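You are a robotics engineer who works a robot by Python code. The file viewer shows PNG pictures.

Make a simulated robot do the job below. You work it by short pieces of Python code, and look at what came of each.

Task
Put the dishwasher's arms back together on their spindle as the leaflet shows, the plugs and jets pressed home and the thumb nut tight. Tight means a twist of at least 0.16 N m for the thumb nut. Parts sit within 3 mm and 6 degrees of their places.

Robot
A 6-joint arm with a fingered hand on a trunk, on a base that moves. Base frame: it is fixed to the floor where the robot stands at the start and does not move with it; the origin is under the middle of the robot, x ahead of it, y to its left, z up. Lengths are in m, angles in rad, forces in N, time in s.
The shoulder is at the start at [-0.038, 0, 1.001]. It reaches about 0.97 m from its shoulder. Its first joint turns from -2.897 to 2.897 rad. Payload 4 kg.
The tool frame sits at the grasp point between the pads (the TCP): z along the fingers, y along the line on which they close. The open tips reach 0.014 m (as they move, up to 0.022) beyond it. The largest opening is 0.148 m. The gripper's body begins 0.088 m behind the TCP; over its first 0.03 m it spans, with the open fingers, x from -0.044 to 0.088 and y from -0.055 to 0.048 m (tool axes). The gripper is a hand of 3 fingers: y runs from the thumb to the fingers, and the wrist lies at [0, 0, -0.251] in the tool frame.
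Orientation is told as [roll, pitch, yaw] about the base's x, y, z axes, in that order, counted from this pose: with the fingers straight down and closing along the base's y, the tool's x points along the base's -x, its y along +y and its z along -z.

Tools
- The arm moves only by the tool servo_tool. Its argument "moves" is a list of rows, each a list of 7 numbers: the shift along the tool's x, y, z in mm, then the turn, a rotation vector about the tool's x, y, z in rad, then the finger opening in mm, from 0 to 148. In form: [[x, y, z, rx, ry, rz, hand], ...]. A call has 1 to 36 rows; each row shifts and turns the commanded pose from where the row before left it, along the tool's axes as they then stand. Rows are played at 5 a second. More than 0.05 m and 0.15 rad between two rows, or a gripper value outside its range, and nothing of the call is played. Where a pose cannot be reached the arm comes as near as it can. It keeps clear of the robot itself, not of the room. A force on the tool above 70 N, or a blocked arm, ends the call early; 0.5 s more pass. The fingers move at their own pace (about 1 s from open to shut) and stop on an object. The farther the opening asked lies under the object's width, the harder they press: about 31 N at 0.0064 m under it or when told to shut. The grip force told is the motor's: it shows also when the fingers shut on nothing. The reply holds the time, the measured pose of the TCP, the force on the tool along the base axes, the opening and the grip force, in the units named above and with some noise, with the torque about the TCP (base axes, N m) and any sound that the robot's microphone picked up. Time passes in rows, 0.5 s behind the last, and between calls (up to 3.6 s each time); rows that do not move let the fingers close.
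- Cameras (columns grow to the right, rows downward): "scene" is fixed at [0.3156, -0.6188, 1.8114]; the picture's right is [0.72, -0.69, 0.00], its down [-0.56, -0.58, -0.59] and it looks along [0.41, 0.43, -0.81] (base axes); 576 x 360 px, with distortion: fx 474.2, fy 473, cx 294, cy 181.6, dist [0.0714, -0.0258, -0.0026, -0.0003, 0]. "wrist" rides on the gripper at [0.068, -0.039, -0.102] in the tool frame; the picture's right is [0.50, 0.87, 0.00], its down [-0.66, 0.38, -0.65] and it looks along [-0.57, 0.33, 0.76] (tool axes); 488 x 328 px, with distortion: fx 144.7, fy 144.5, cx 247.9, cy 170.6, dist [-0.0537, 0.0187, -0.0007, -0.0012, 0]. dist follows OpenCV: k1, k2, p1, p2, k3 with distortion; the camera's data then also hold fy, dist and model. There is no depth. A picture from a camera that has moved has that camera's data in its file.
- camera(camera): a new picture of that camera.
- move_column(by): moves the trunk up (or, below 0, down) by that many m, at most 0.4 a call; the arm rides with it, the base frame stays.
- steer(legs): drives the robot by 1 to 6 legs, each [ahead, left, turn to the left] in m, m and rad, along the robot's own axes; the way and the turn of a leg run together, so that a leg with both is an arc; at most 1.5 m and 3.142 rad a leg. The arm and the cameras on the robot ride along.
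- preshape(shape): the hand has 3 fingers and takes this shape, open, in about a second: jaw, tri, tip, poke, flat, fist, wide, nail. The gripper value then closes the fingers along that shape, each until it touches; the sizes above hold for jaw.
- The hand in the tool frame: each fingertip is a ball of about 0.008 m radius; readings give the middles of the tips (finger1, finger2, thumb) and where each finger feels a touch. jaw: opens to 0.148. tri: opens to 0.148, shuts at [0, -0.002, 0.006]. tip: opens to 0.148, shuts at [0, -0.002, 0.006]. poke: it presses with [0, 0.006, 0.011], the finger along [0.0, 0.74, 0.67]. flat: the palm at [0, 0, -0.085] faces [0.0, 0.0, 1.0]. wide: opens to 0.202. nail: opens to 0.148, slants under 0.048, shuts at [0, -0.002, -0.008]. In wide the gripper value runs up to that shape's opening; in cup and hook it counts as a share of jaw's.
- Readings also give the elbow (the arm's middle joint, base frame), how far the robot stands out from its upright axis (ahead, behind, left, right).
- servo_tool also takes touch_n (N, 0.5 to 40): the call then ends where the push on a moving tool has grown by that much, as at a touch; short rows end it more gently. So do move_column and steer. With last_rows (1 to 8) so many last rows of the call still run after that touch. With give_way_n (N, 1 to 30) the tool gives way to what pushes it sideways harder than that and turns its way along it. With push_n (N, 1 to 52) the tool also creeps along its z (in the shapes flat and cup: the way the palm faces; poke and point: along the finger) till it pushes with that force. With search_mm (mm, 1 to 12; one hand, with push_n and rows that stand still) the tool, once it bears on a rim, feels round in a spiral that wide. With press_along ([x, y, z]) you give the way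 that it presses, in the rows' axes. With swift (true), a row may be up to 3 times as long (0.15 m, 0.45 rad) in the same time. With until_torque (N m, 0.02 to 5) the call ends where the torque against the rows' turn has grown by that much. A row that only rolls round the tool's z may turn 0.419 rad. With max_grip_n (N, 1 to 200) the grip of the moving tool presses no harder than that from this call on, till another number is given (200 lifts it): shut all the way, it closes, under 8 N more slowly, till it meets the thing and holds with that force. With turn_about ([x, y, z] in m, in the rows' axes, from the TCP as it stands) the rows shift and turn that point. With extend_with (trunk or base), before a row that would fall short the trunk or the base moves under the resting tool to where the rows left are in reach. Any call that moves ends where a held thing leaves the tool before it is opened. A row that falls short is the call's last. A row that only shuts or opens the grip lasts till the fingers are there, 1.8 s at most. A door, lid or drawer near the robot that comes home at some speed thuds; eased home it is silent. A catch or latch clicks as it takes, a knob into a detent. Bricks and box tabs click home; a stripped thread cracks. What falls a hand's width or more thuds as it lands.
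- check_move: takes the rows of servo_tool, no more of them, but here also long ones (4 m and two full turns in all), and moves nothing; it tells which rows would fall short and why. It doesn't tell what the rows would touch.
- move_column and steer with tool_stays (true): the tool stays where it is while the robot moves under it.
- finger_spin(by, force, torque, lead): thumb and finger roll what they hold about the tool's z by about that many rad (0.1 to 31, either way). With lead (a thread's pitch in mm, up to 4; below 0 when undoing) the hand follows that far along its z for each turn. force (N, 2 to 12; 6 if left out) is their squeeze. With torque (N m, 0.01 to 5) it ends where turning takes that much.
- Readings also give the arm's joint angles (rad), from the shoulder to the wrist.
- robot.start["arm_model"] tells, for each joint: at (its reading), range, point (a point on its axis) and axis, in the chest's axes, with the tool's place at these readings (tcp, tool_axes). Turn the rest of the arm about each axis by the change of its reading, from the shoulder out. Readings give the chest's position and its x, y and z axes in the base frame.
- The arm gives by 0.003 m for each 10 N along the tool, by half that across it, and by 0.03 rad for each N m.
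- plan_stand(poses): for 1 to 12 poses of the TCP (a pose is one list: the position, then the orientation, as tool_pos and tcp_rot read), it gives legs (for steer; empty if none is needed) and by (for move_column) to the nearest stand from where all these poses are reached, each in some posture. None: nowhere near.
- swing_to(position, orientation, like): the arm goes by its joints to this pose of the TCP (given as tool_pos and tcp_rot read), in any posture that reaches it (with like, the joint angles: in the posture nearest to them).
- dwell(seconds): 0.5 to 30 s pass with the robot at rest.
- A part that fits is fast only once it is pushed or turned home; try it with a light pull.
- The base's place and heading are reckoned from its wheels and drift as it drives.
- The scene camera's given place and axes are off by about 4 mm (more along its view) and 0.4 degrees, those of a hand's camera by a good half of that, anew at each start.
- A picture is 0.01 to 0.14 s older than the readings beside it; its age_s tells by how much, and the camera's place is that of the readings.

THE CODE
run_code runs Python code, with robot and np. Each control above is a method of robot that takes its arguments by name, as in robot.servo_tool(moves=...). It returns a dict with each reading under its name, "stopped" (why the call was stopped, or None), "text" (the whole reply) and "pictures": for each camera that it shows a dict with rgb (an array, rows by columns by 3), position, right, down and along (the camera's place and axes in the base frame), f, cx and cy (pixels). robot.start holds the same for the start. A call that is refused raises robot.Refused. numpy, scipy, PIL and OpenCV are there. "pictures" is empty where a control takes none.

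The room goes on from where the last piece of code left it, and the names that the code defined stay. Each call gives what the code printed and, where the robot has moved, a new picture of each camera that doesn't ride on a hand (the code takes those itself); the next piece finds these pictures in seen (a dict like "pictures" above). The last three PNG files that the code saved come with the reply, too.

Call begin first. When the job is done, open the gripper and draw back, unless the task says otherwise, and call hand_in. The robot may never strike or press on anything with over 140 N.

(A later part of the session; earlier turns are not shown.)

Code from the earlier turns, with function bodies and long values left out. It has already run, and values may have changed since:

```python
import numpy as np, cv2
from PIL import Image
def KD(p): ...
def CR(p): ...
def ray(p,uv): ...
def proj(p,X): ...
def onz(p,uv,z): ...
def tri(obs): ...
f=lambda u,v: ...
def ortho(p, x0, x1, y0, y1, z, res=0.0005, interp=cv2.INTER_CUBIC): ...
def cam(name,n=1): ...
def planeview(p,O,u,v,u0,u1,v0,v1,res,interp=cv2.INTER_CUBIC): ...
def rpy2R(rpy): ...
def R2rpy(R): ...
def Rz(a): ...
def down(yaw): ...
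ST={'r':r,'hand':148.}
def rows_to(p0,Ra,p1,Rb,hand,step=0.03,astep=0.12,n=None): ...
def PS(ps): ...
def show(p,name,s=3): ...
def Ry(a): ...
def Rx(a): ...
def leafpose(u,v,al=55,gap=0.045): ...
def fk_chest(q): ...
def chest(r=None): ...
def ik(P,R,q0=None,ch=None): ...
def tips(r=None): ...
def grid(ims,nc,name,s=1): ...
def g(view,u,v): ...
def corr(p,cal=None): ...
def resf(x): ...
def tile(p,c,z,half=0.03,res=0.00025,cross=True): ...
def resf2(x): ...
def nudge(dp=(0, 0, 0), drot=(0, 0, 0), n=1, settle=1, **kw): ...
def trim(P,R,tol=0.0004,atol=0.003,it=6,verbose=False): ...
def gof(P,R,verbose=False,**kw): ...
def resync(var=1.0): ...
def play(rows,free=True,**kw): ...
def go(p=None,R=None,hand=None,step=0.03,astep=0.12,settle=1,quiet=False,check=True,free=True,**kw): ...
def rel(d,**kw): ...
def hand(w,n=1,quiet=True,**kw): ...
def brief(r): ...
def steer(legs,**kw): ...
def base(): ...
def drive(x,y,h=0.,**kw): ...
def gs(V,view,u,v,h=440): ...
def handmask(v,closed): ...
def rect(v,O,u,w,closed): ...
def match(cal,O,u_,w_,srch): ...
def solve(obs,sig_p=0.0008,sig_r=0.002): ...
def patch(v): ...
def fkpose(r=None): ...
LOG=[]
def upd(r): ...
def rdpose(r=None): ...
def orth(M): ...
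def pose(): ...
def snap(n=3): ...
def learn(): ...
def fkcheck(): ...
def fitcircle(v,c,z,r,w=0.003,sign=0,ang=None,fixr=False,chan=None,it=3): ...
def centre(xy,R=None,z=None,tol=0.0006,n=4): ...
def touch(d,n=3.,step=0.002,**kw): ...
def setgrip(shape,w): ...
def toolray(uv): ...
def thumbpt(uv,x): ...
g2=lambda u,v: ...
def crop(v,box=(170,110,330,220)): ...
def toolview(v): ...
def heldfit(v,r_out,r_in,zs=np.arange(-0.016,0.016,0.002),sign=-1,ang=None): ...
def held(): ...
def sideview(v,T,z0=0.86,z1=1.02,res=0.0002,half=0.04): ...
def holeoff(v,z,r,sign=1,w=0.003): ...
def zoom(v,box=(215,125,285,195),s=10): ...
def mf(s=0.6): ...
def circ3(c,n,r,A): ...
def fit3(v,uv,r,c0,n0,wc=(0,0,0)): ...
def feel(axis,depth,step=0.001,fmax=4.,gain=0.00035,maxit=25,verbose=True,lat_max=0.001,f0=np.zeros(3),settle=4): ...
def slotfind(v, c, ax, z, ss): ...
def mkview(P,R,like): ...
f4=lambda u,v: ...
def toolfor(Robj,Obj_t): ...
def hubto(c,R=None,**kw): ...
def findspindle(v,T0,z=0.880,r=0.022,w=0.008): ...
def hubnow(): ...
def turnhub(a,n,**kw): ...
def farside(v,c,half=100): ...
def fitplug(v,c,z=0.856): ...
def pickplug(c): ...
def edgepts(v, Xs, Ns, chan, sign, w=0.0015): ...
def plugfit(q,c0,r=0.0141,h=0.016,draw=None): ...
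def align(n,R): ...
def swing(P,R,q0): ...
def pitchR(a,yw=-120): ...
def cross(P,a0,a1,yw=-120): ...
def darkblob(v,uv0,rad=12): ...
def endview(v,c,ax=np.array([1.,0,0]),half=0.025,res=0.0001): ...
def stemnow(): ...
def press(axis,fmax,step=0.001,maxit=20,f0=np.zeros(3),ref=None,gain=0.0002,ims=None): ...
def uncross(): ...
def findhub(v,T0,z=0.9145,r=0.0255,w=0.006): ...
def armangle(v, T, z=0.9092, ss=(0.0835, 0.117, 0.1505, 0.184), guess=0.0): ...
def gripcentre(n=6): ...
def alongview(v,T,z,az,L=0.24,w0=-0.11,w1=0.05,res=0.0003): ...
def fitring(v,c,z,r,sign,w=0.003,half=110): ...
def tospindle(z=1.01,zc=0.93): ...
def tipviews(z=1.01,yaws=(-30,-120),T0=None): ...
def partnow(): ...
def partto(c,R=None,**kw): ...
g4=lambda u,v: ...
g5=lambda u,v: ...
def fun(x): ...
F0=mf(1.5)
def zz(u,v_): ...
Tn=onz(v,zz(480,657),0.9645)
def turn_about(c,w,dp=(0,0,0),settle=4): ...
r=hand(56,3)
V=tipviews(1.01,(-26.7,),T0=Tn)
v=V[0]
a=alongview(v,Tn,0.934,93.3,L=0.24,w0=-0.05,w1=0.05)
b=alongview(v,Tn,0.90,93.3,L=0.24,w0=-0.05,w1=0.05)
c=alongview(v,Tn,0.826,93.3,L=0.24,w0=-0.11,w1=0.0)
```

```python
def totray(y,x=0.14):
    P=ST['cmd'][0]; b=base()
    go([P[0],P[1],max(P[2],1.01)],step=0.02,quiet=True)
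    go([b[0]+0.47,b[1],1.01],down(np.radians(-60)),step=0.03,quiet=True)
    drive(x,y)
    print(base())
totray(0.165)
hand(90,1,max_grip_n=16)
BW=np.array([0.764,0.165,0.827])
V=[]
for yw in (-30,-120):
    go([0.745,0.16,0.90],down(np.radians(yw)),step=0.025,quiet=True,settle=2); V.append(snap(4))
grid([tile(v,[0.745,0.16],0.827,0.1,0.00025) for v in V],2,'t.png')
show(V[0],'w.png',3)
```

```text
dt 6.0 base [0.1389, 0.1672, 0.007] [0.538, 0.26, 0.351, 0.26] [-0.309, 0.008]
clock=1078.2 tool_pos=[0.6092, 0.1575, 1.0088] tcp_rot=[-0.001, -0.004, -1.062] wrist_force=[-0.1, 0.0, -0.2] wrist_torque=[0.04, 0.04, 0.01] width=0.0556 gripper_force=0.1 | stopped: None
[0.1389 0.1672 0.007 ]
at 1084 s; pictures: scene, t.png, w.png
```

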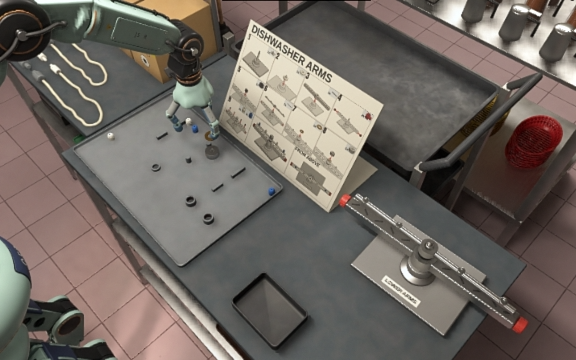

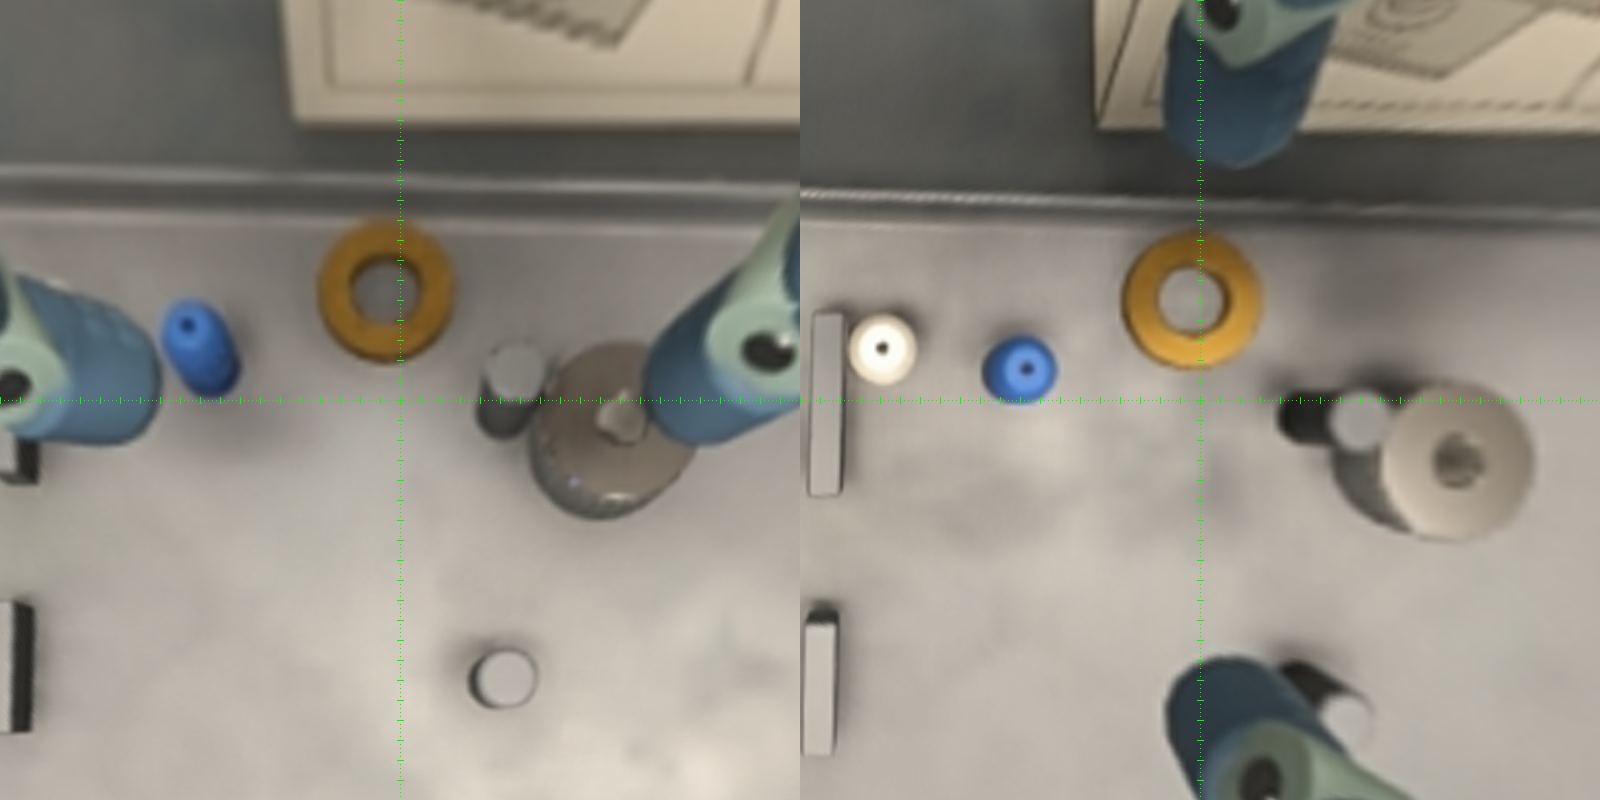

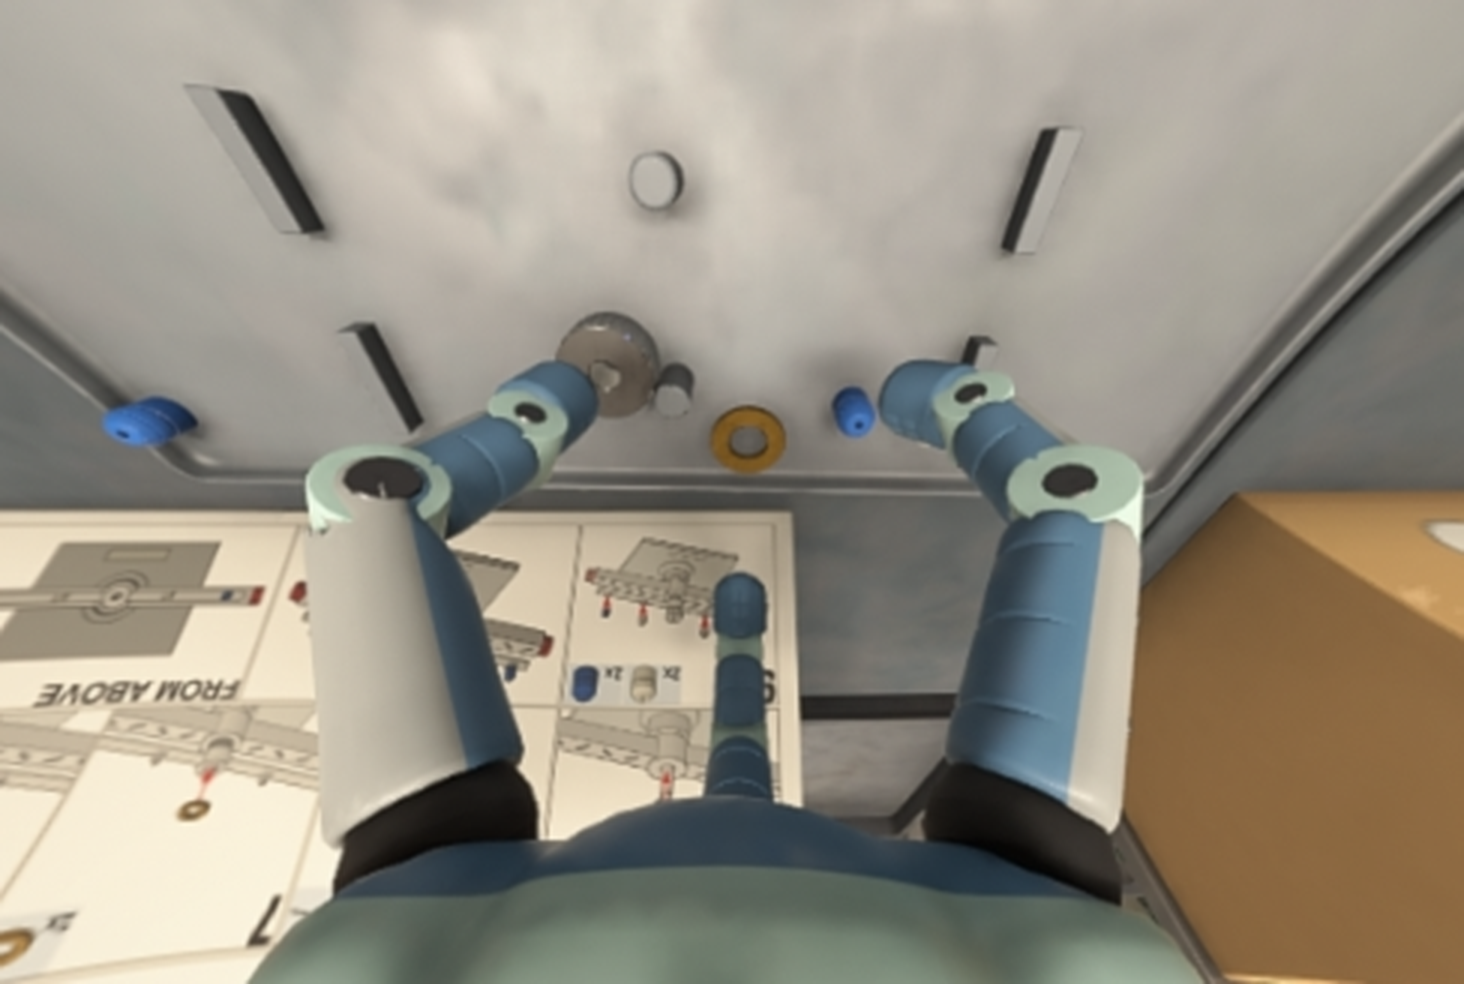

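```python
for v_ in V:
    print(fitcircle(v_,[0.771,0.163],0.827,0.0175,chan=[1,0,-1],sign=-1), fitcircle(v_,[0.771,0.163],0.827,0.0088,chan=[1,0,-1],sign=1))
go([0.68,0.16,0.92],down(np.radians(-90)),step=0.025,quiet=True,settle=2)
r=upd(robot.preshape(shape='poke')); print(r['text'])
r=upd(robot.dwell(seconds=1)); print(r['fingertips'],r['width'])
v=snap(3); show(v,'w.png',3)
s=cam('scene',4)
u=proj(s,pose()[0]).astype(int)
Image.fromarray(s['rgb'][max(0,u[1]-70):u[1]+50,u[0]-70:u[0]+70]).resize((1120,960),Image.BICUBIC).save('s.png')
Image.fromarray(ortho(V[0],0.50,0.82,-0.12,0.40,0.824,0.0004)).save('t.png')
```

```text
(array([0.7727, 0.1636, 0.827 ]), np.float64(0.016901101365382164), 0.00014650210771146796) (array([0.7724, 0.1637, 0.827 ]), np.float64(0.008618702247566192), 0.00011213494491184306)
(array([0.7699, 0.1619, 0.827 ]), np.float64(0.016738662159342454), 8.666635877029386e-05) (array([0.77  , 0.1621, 0.827 ]), np.float64(0.008813406071076698), 8.276449903413946e-05)
clock: 1087.5
tool_pos: [0.6811, 0.16, 0.9214]
tcp_rot: [0.004, -0.003, -1.569]
wrist_force: [-0.1, 0.6, -0.3]
wrist_torque: [0.02, -0.01, 0.03]
width: 0.0
gripper_force: 0.0
shape: poke
fingertips: [[0.0149, 0.0082, -0.0309], [-0.0157, 0.0093, -0.0316], [0.0003, 0.0016, 0.0055]]
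joint angles: [0.016, 0.698, 0.0, 1.621, -0.003, 0.735, -0.005]
elbow: [0.4167, 0.1651, 1.4001]
trunk travel left (down, up): [-0.309, 0.008]
robot x, y, heading: [0.139, 0.167, 0.007]
stands out: [0.591, 0.26, 0.35, 0.26]
chest position: [0.0978, 0.1658, 1.1651]
chest axes: [[0.9966, 0.0091, -0.0824], [-0.0091, 1.0, 0.0], [0.0824, 0.0008, 0.9966]]
[[0.0158, 0.0103, -0.0319], [-0.016, 0.0099, -0.0315], [0.0004, -0.0002, 0.0063]] 0.0
at 1088 s; pictures: scene, w.png, s.png, t.png
```

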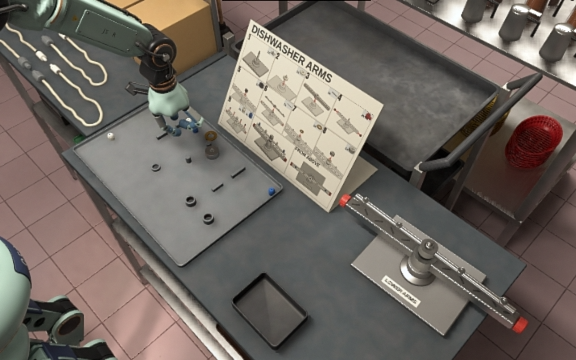

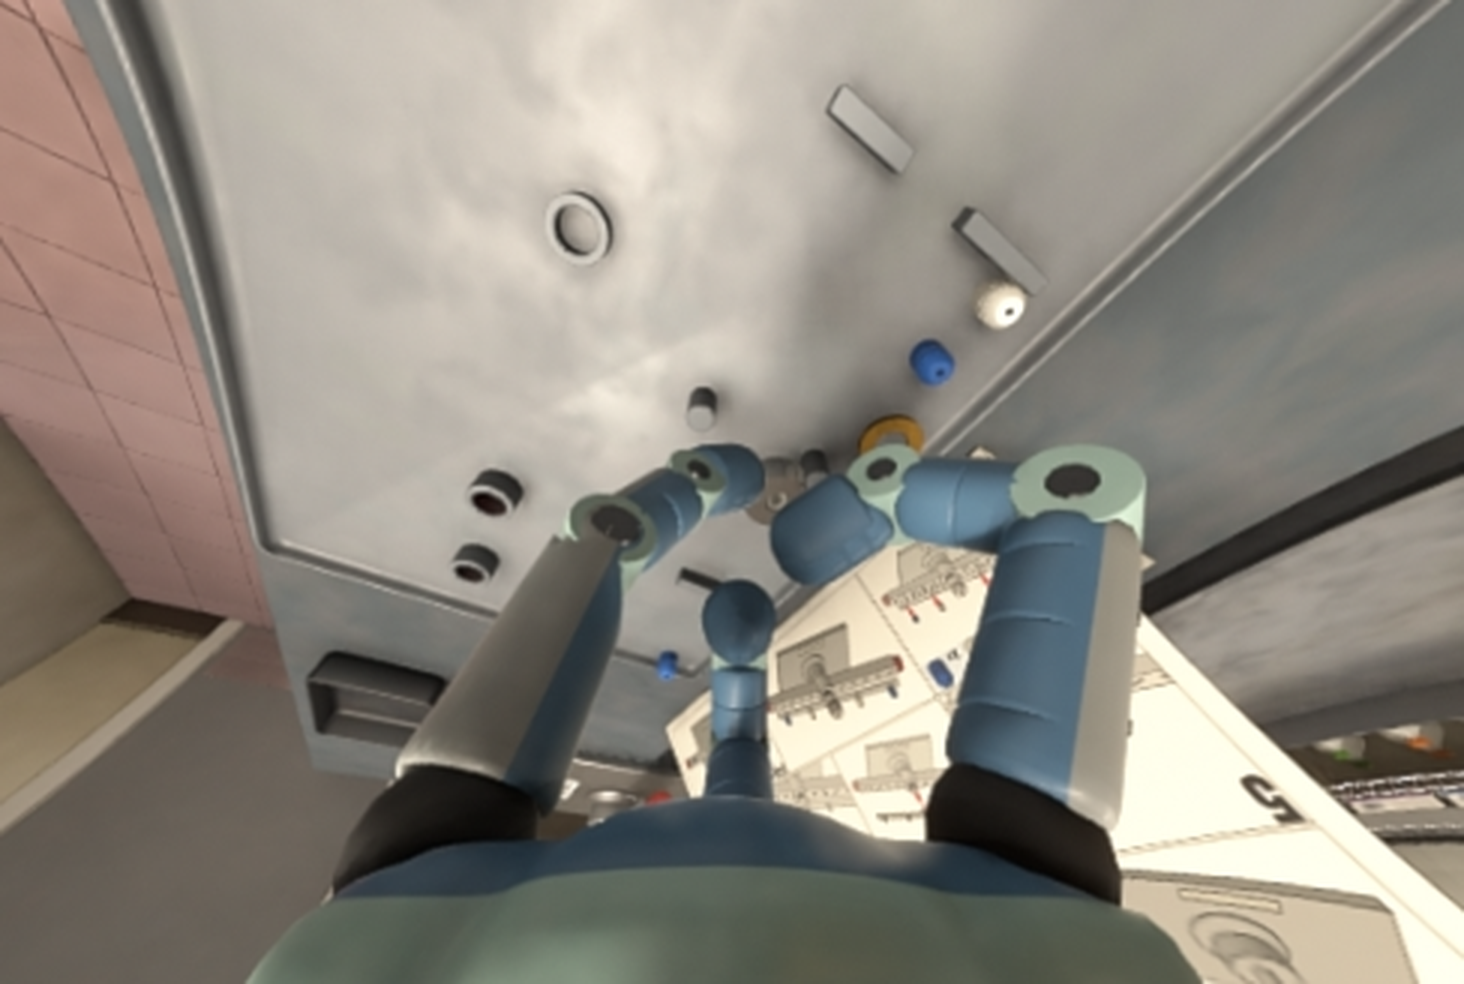

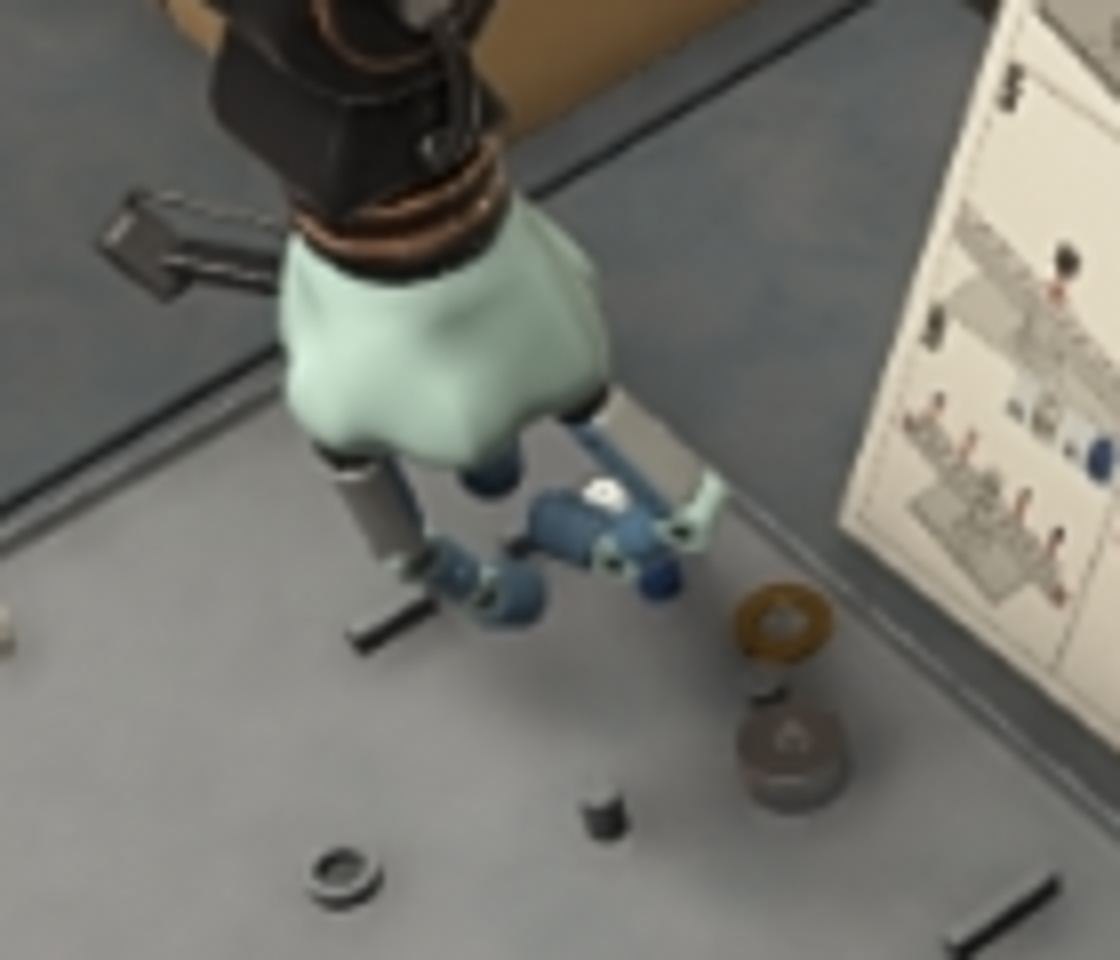

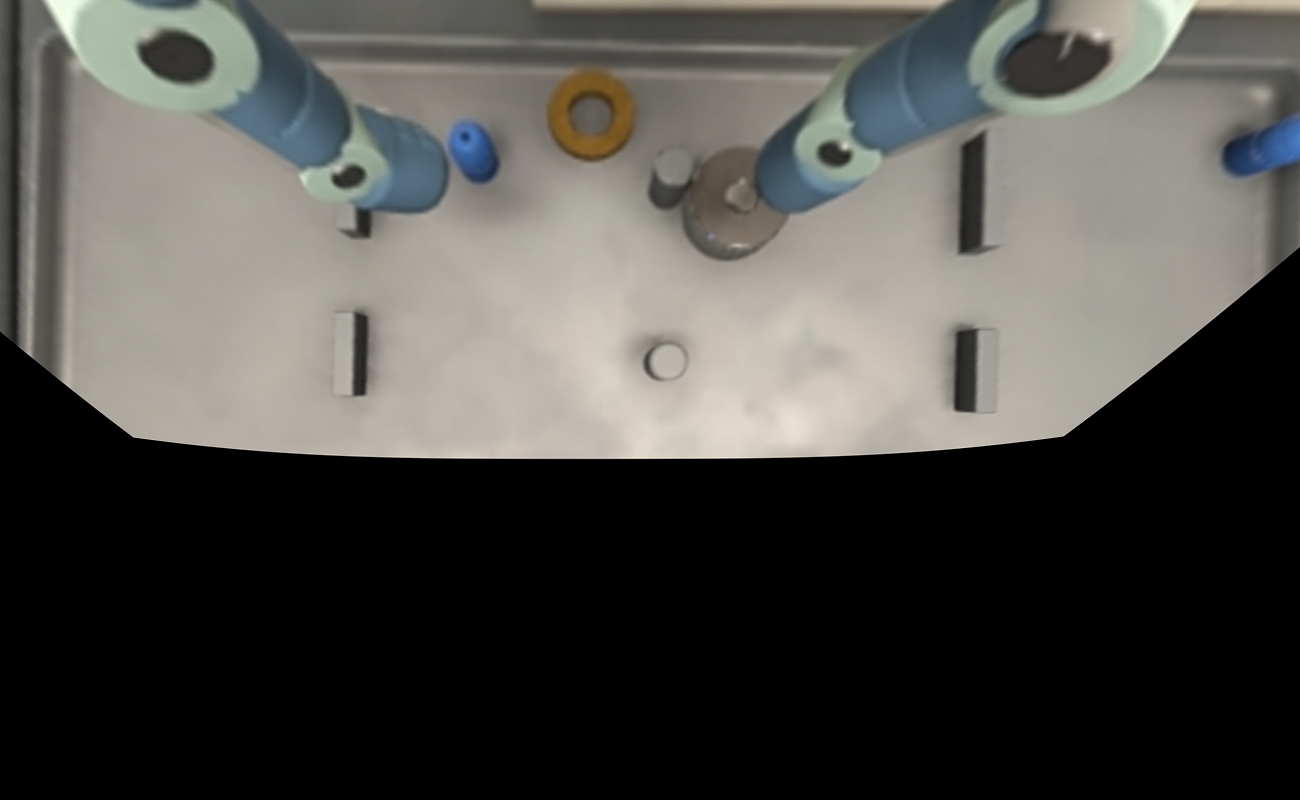

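```python
P,R=v['tool']
def infinger(v,uv,azdeg,off=0.008):
    P,R=v['tool']; o=R.T@(v['position']-P); d=R.T@ray(v,uv)
    a=np.radians(azdeg); e=np.array([np.cos(a),np.sin(a),0]); n=np.array([-np.sin(a),np.cos(a),0])
    s=np.sign(o@n)*off
    t=(s-o@n)/(d@n); X=o+t*d
    return np.round([X@e,X[2]],4)
for nm,uv,az,off in [('f1 k1',(1072,480),30,0.009),('f1 k2',(880,468),30,0.008),('f1 k2 low',(890,443),30,0.008),('f1 k1 low',(1078,445),30,0.009),('f1 tip',(812,540),30,0),('th k1',(616,520),-90,0.009),('th k2',(698,468),-90,0.008),('th tip',(738,472),-90,0)]:
    print(nm,infinger(v,f(*uv),az,off))
Image.fromarray(ortho(v,0.50,0.82,-0.02,0.40,0.824,0.0004)).save('t.png')
```

```text
f1 k1 [ 0.0652 -0.0492]
f1 k2 [ 0.0393 -0.0267]
f1 k2 low [ 0.0433 -0.02  ]
f1 k1 low [ 0.0696 -0.0426]
f1 tip [ 0.0194 -0.0313]
th k1 [ 0.032 -0.04 ]
th k2 [ 0.0166 -0.0108]
th tip [0.0007 0.008 ]
at 1088 s; pictures: t.png
```

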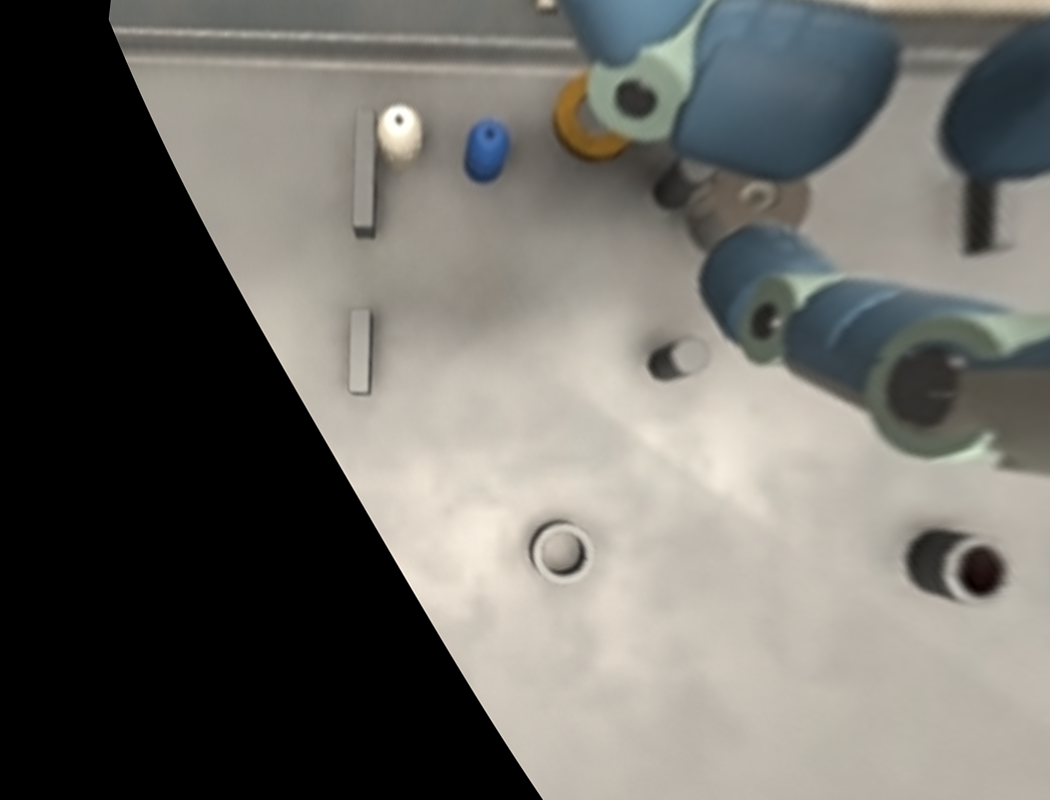

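```python
ST['hand']=0.; resync()
go([0.7702,0.1632,0.86],down(np.radians(-90)),step=0.015,quiet=True,settle=2)
v=snap(3)
print(pose()[0], fitcircle(v,[0.771,0.163],0.827,0.0169,chan=[1,0,-1],sign=-1,fixr=True,ang=range(40,200,5)))
show(v,'w.png',3)
r=touch([0,0,-0.026],n=2.,step=0.001)
v=snap(3); Image.fromarray(v['rgb'][110:210,196:296]).resize((1000,1000),Image.BICUBIC).save('w2.png')
```

```text
[0.7702 0.1622 0.8576] (array([0.7717, 0.1617, 0.827 ]), 0.0169, 0.00010221187196772334)
clock=1095.6 tool_pos=[0.7715, 0.1609, 0.8394] tcp_rot=[-0.005, 0.003, -1.571] wrist_force=[0.2, 0.7, 0.2] wrist_torque=[0.0, 0.0, 0.02] width=0.0 gripper_force=0.1 | stopped: stopped in row 21: the force on the tool changed by as much as was asked; the commanded pose now lies on the row's line, as far along as the tool got
   > stopped in row 21: the force on the tool changed by as much as was asked; the commanded pose now lies on the row's line, as far along as the tool got
   fk [0.7705 0.1622 0.8392]
at 1096 s; pictures: scene, w.png, w2.png
```

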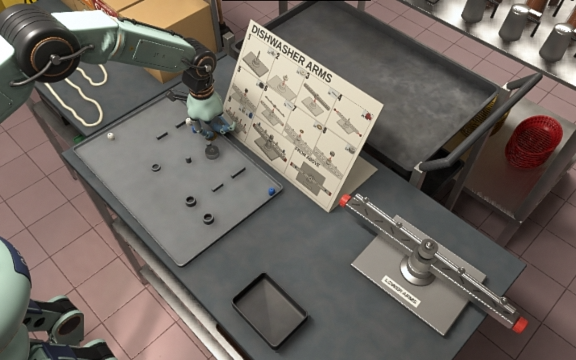

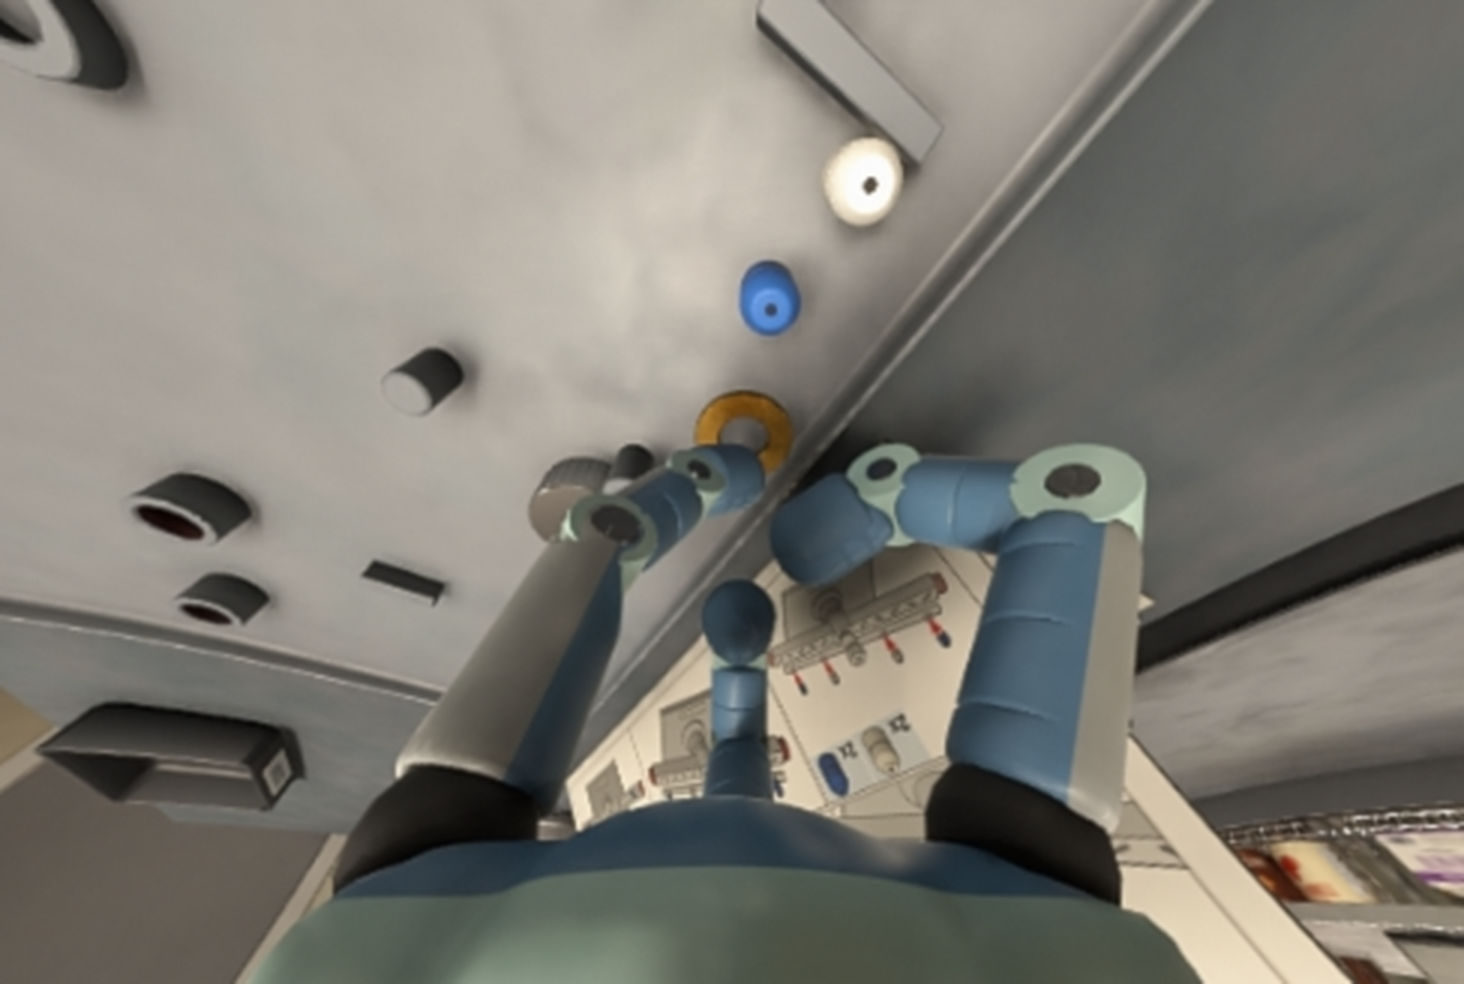

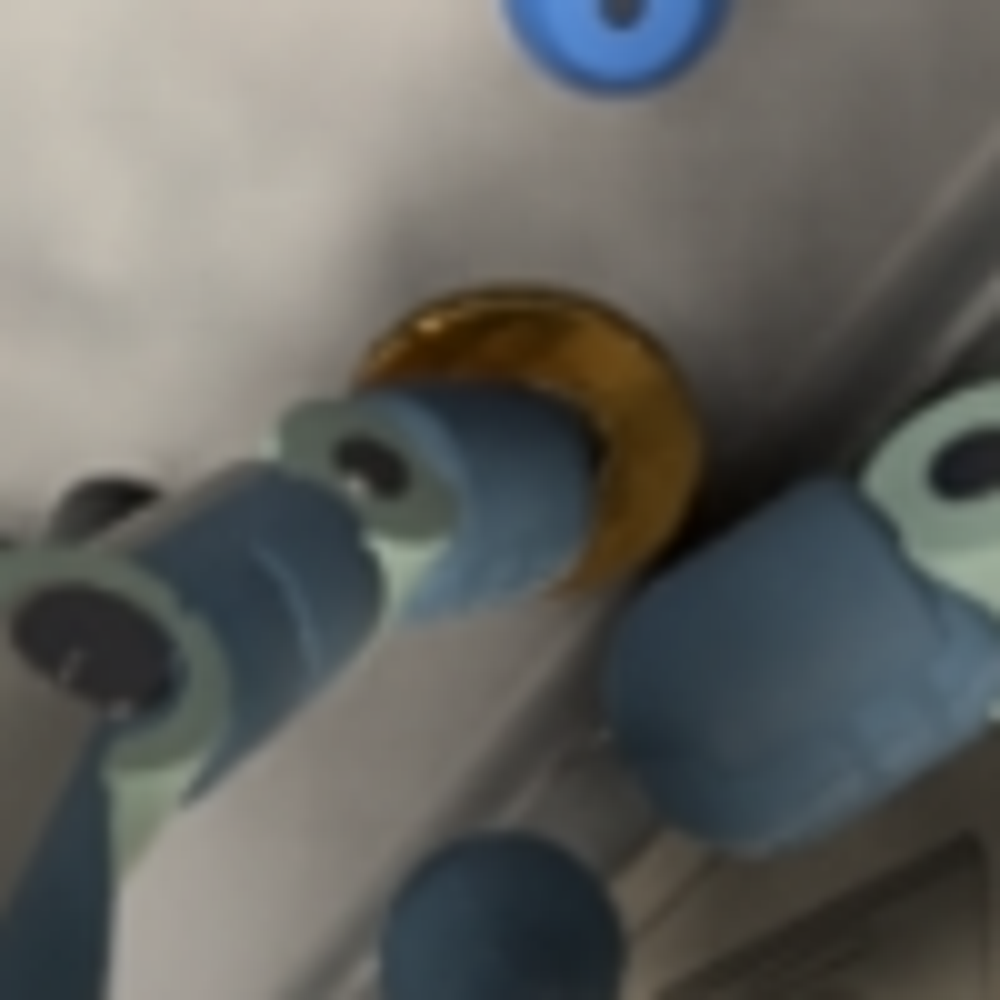

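```python
print(mf(0.6), ST['cmd'][0])
resync()
r=go([0.74,0.167,0.8385],down(np.radians(-90)),step=0.003,settle=3,touch_n=6)
print(pose()[0])
v=snap(3); Image.fromarray(v['rgb'][60:210,171:321]).resize((1050,1050),Image.BICUBIC).save('w2.png')
```

```text
[ 0.25 -0.15 -0.31] [0.7705 0.1622 0.8392]
clock=1099.3 tool_pos=[0.7417, 0.167, 0.8388] tcp_rot=[0.003, -0.004, -1.572] wrist_force=[2.1, -0.2, 4.0] mean force=[0.96, -0.1, 3.6] wrist_torque=[-0.01, -0.06, -0.02] width=0.0 gripper_force=0.1 | stopped: None
   > touch: [-, -, [0.0009, 0.0021, 0.0141]]
[0.7402 0.1676 0.8395]
at 1099 s; pictures: scene, w2.png
```

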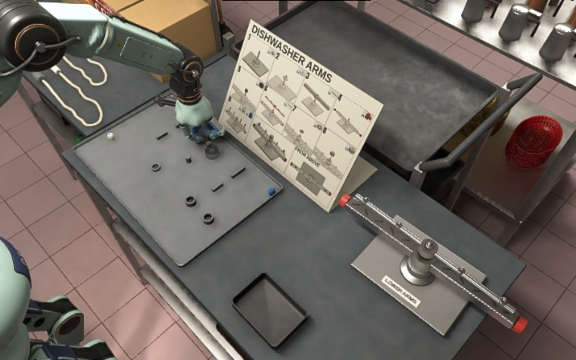

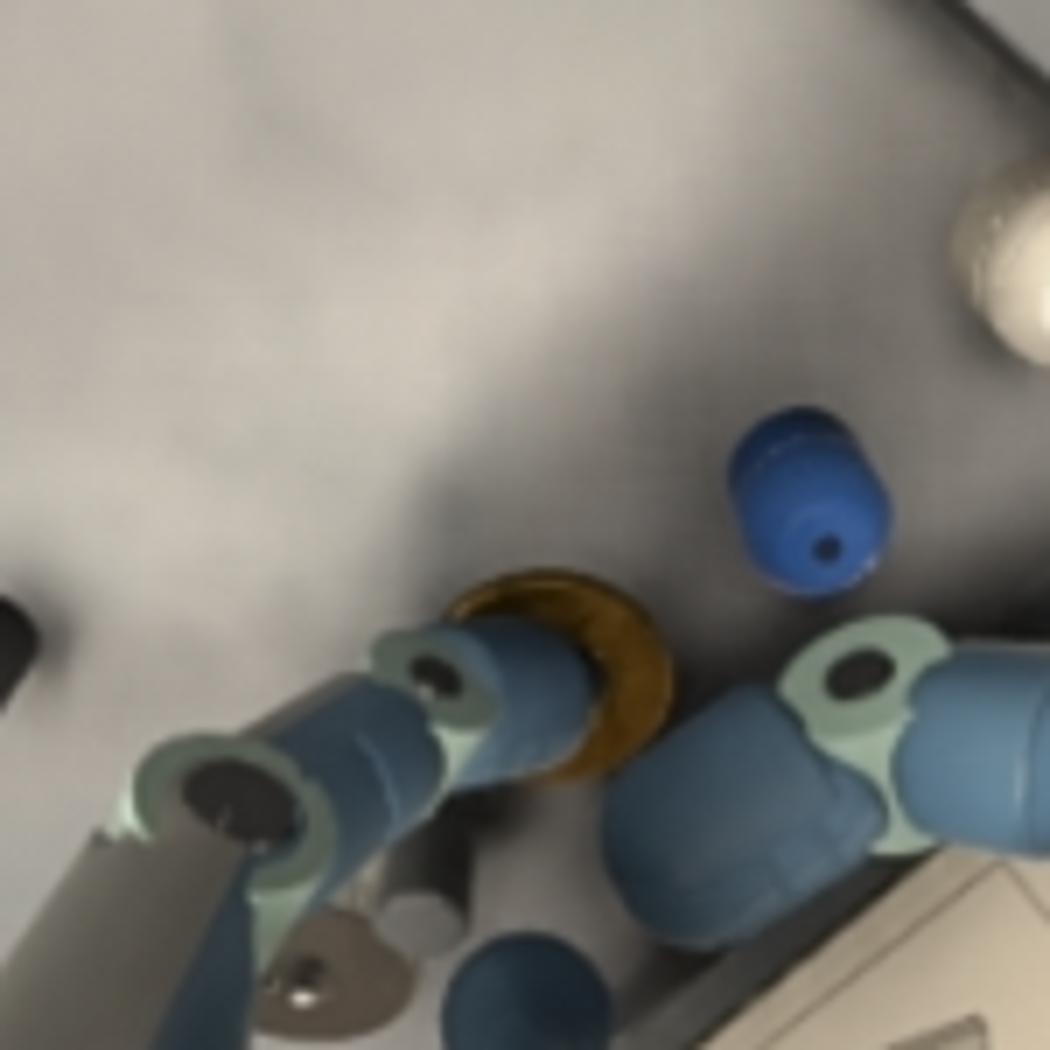

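```python
r=go([0.664,0.190,0.8390],down(np.radians(-90)),step=0.003,settle=3,touch_n=7)
print(pose()[0])
rel([0,0,0.05],step=0.008,quiet=True)
setgrip('nail',70)
V=[]
for yw in (-120,-30):
    go([0.665,0.19,0.875],down(np.radians(yw)),step=0.025,quiet=True,settle=2); V.append(snap(4))
for v_ in V:
    print(fitcircle(v_,[0.666,0.19],0.827,0.0169,w=0.005,chan=[1,0,-1],sign=-1), fitcircle(v_,[0.666,0.19],0.827,0.0088,w=0.005,chan=[1,0,-1],sign=1))
grid([tile(v,[0.665,0.19],0.827,0.1,0.00025) for v in V],2,'t.png')
```

```text
clock=1105.8 tool_pos=[0.6624, 0.1879, 0.8387] tcp_rot=[0.005, -0.004, -1.571] wrist_force=[0.4, -0.7, 5.2] mean force=[0.74, -0.61, 4.34] wrist_torque=[0.01, -0.01, 0.0] width=0.0 gripper_force=0.1 | stopped: None
   > touch: [-, -, [0.0015, 0.0001, 0.0149]]
[0.6631 0.1889 0.8396]
nail width 0.0702 [[0.0369, 0.021, 0.0036], [-0.0367, 0.0212, 0.0053], [0.0003, -0.0435, 0.005]]
(array([0.6635, 0.1867, 0.827 ]), np.float64(0.017438398724496963), 0.00010795667184789262) (array([0.6647, 0.1868, 0.827 ]), np.float64(0.008376212090202895), 0.00012218841646072578)
(array([0.6669, 0.1879, 0.827 ]), np.float64(0.017005791704670307), 0.0001351319603301645) (array([0.6667, 0.188 , 0.827 ]), np.float64(0.008782851909042854), 0.00012102961141451703)
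at 1116 s; pictures: scene, t.png
```

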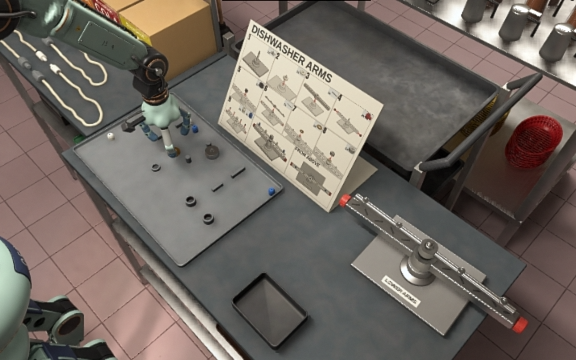

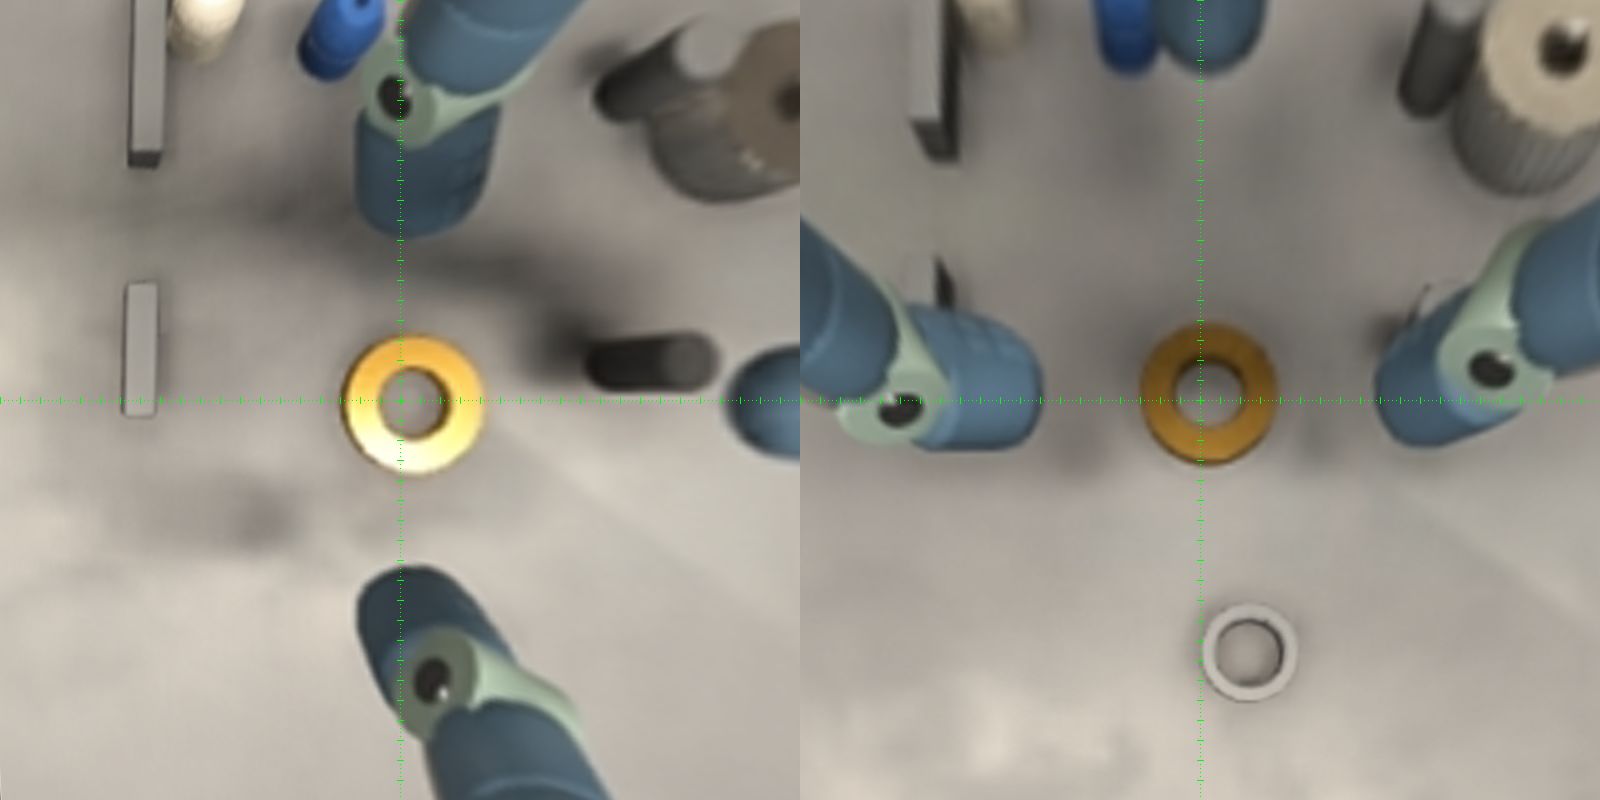

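```python
BW=np.array([0.6648,0.1878,0.827])
setgrip('nail',45)
go([BW[0],BW[1],0.84],down(np.radians(-30)),step=0.01,quiet=True,settle=2)
v=snap(3); print(pose()[0],fitcircle(v,BW,0.827,0.0088,chan=[1,0,-1],sign=1))
r=touch([0,0,-0.02],n=2.,step=0.001)
v=snap(3); Image.fromarray(v['rgb'][110:210,186:306]).resize((1200,1000),Image.BICUBIC).save('w2.png')
print(fitcircle(v,BW,0.827,0.0088,chan=[1,0,-1],sign=1), tips())
```

```text
nail width 0.0473 [[0.0261, 0.0155, -0.0089], [-0.026, 0.0143, -0.009], [-0.0001, -0.0306, -0.0073]]
[0.6637 0.1889 0.8405] (array([0.6653, 0.1885, 0.827 ]), np.float64(0.008508097945847016), 0.00015051761699666315)
clock=1124.3 tool_pos=[0.6634, 0.1903, 0.824] tcp_rot=[0.0, 0.002, -0.524] wrist_force=[0.2, -0.1, -0.4] wrist_torque=[0.02, 0.04, 0.0] width=0.0366 gripper_force=11.1 | stopped: stopped in row 19: the force on the tool changed by as much as was asked; the commanded pose now lies on the row's line, as far along as the tool got
   > stopped in row 19: the force on the tool changed by as much as was asked; the commanded pose now lies on the row's line, as far along as the tool got
   fk [0.6643 0.19   0.824 ]
(array([0.6662, 0.1894, 0.827 ]), np.float64(0.008489727077200278), 0.00013646257430854555) [[ 0.0171  0.01   -0.013 ]
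 [-0.0175  0.0095 -0.0136]
 [-0.0002 -0.0236 -0.0103]]
at 1124 s; pictures: scene, w2.png
```

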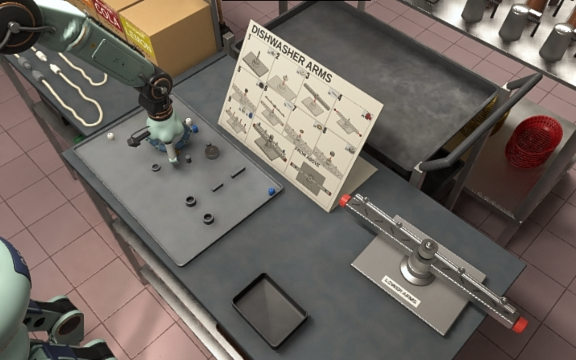

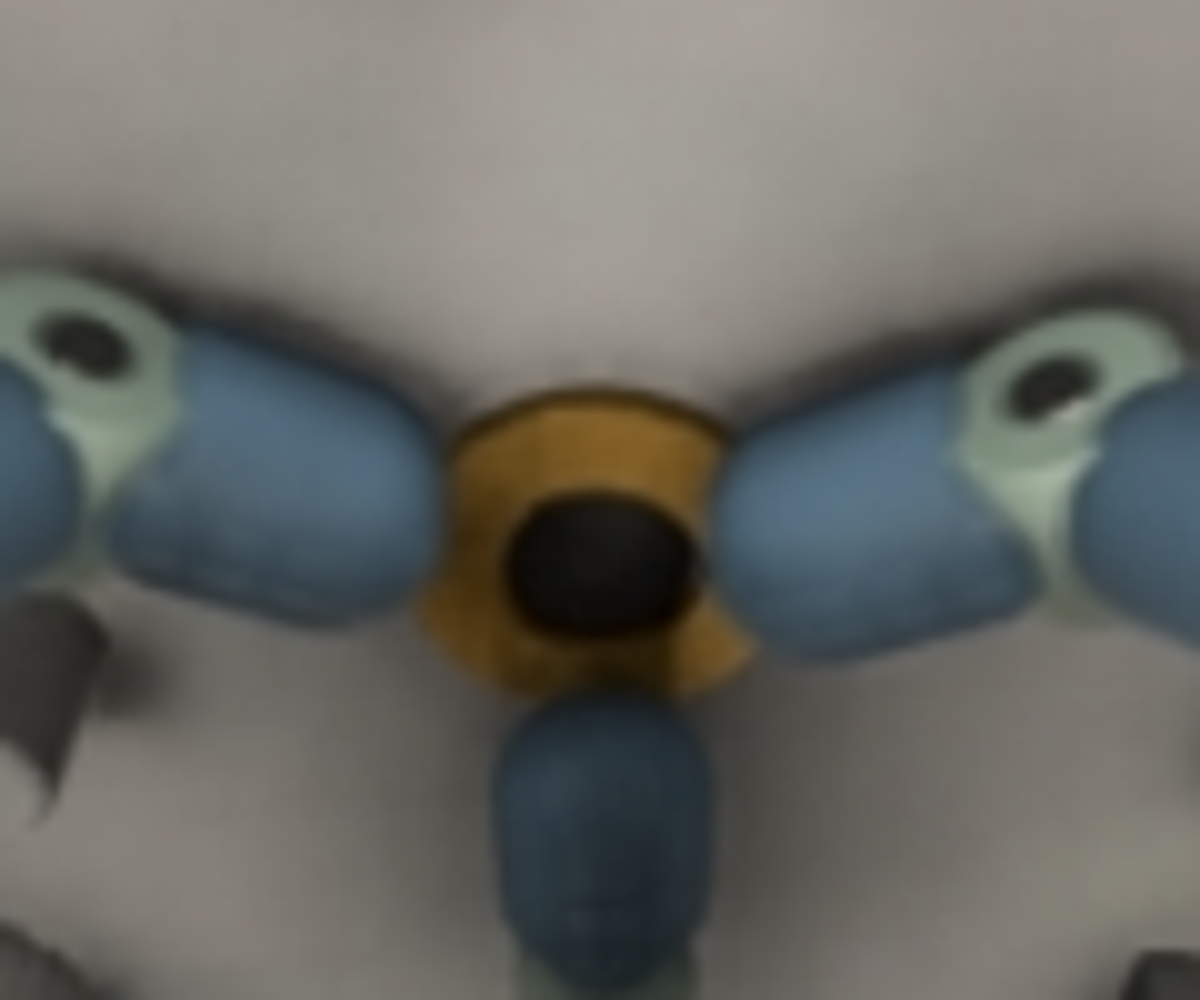

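```python
for i in range(3):
    r=upd(robot.dwell(seconds=0.6)); print(r['width'],r['gripper_force'],r['mean force'],r['fingertips'],r.get('touch'),pose()[0])
# how the earlier successful pickup went
for L in LOG:
    if L.get('shape')=='nail' and L['tool_pos'][2]<0.835: print(L['clock'],L['tool_pos'],L['wrist_force'],L['width'],L['gripper_force'],np.round(np.array(L['fingertips'])[:,2],4),np.round(np.linalg.norm(np.array(L['fingertips'])[:,:2],axis=1),4),L.get('touch'))
```

```text
0.0433 0.0 [0.05, -0.36, 2.02] [[0.0266, 0.0147, -0.0073], [-0.0269, 0.0147, -0.0082], [0.0002, -0.0308, -0.0081]] [[0.0224, 0.014, 0.0006], [-0.0231, 0.012, 0.0004], None] [0.6648 0.1898 0.8251]
0.0437 0.1 [0.02, 0.12, 1.48] [[0.0266, 0.0147, -0.0073], [-0.0269, 0.0147, -0.0082], [0.0002, -0.0308, -0.0081]] [[0.023, 0.0135, -0.0004], None, None] [0.664  0.1892 0.8247]
0.0437 0.1 [-0.34, -0.01, 1.48] [[0.0258, 0.0147, -0.009], [-0.0275, 0.0153, -0.0084], [0.0002, -0.0308, -0.0081]] [[0.0225, 0.012, 0.0006], [-0.0221, 0.0137, -0.0006], None] [0.6639 0.1892 0.8247]
287.0 [0.7213, 0.2912, 0.8284] [0.2, 0.4, 0.0] 0.0538 0.1 [-0.0055 -0.0052 -0.0045] [0.0347 0.0349 0.0354] [None, [-0.0276, 0.0159, 0.0045], None]
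288.0 [0.7213, 0.2911, 0.8282] [-0.1, 0.4, 0.3] 0.0481 0.0 [-0.0071 -0.0081 -0.0074] [0.0311 0.0325 0.032 ] None
289.9 [0.72, 0.2922, 0.827] [1.1, 0.0, 2.5] 0.049 0.1 [-0.0076 -0.0081 -0.0067] [0.0322 0.0325 0.0321] [None, None, [0.004, -0.0552, -0.0071]]
292.1 [0.7201, 0.2918, 0.826] [0.5, 0.3, 4.8] 0.0382 5.2 [-0.0092 -0.0081 -0.0083] [0.0269 0.0271 0.0264] [[0.0181, 0.0108, -0.0061], [-0.0189, 0.0107, -0.0063], [-0.0003, -0.0206, -0.0055]]
293.3 [0.7196, 0.2901, 0.8326] [0.2, 0.6, -0.2] 0.0379 5.4 [-0.0092 -0.0093 -0.0083] [0.026  0.0269 0.0264] [[0.0187, 0.01, -0.0023], [-0.018, 0.0115, -0.0024], [-0.0008, -0.0203, -0.0016]]
295.3 [0.7197, 0.2901, 0.8326] [0.0, -0.6, 0.1] 0.0373 3.4 [-0.0092 -0.0081 -0.0083] [0.026  0.0264 0.0264] [[0.0191, 0.0091, -0.0014], [-0.0181, 0.0129, -0.0016], [-0.0025, -0.0203, -0.0018]]
1124.3 [0.6634, 0.1903, 0.824] [0.2, -0.1, -0.4] 0.0366 11.1 [-0.013  -0.0136 -0.0103] [0.0198 0.0199 0.0236] None
1125.2 [0.6633, 0.1902, 0.8245] [-0.5, 0.9, 2.1] 0.0433 0.0 [-0.0073 -0.0082 -0.0081] [0.0304 0.0307 0.0308] [[0.0224, 0.014, 0.0006], [-0.0231, 0.012, 0.0004], None]
1125.8 [0.6632, 0.1901, 0.8245] [-0.2, 0.4, 0.9] 0.0437 0.1 [-0.0073 -0.0082 -0.0081] [0.0304 0.0307 0.0308] [[0.023, 0.0135, -0.0004], None, None]
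1126.4 [0.6631, 0.1901, 0.8244] [0.2, -0.1, 1.3] 0.0437 0.1 [-0.009  -0.0084 -0.0081] [0.0297 0.0315 0.0308] [[0.0225, 0.012, 0.0006], [-0.0221, 0.0137, -0.0006], None]
at 1126 s; pictures: scene
```

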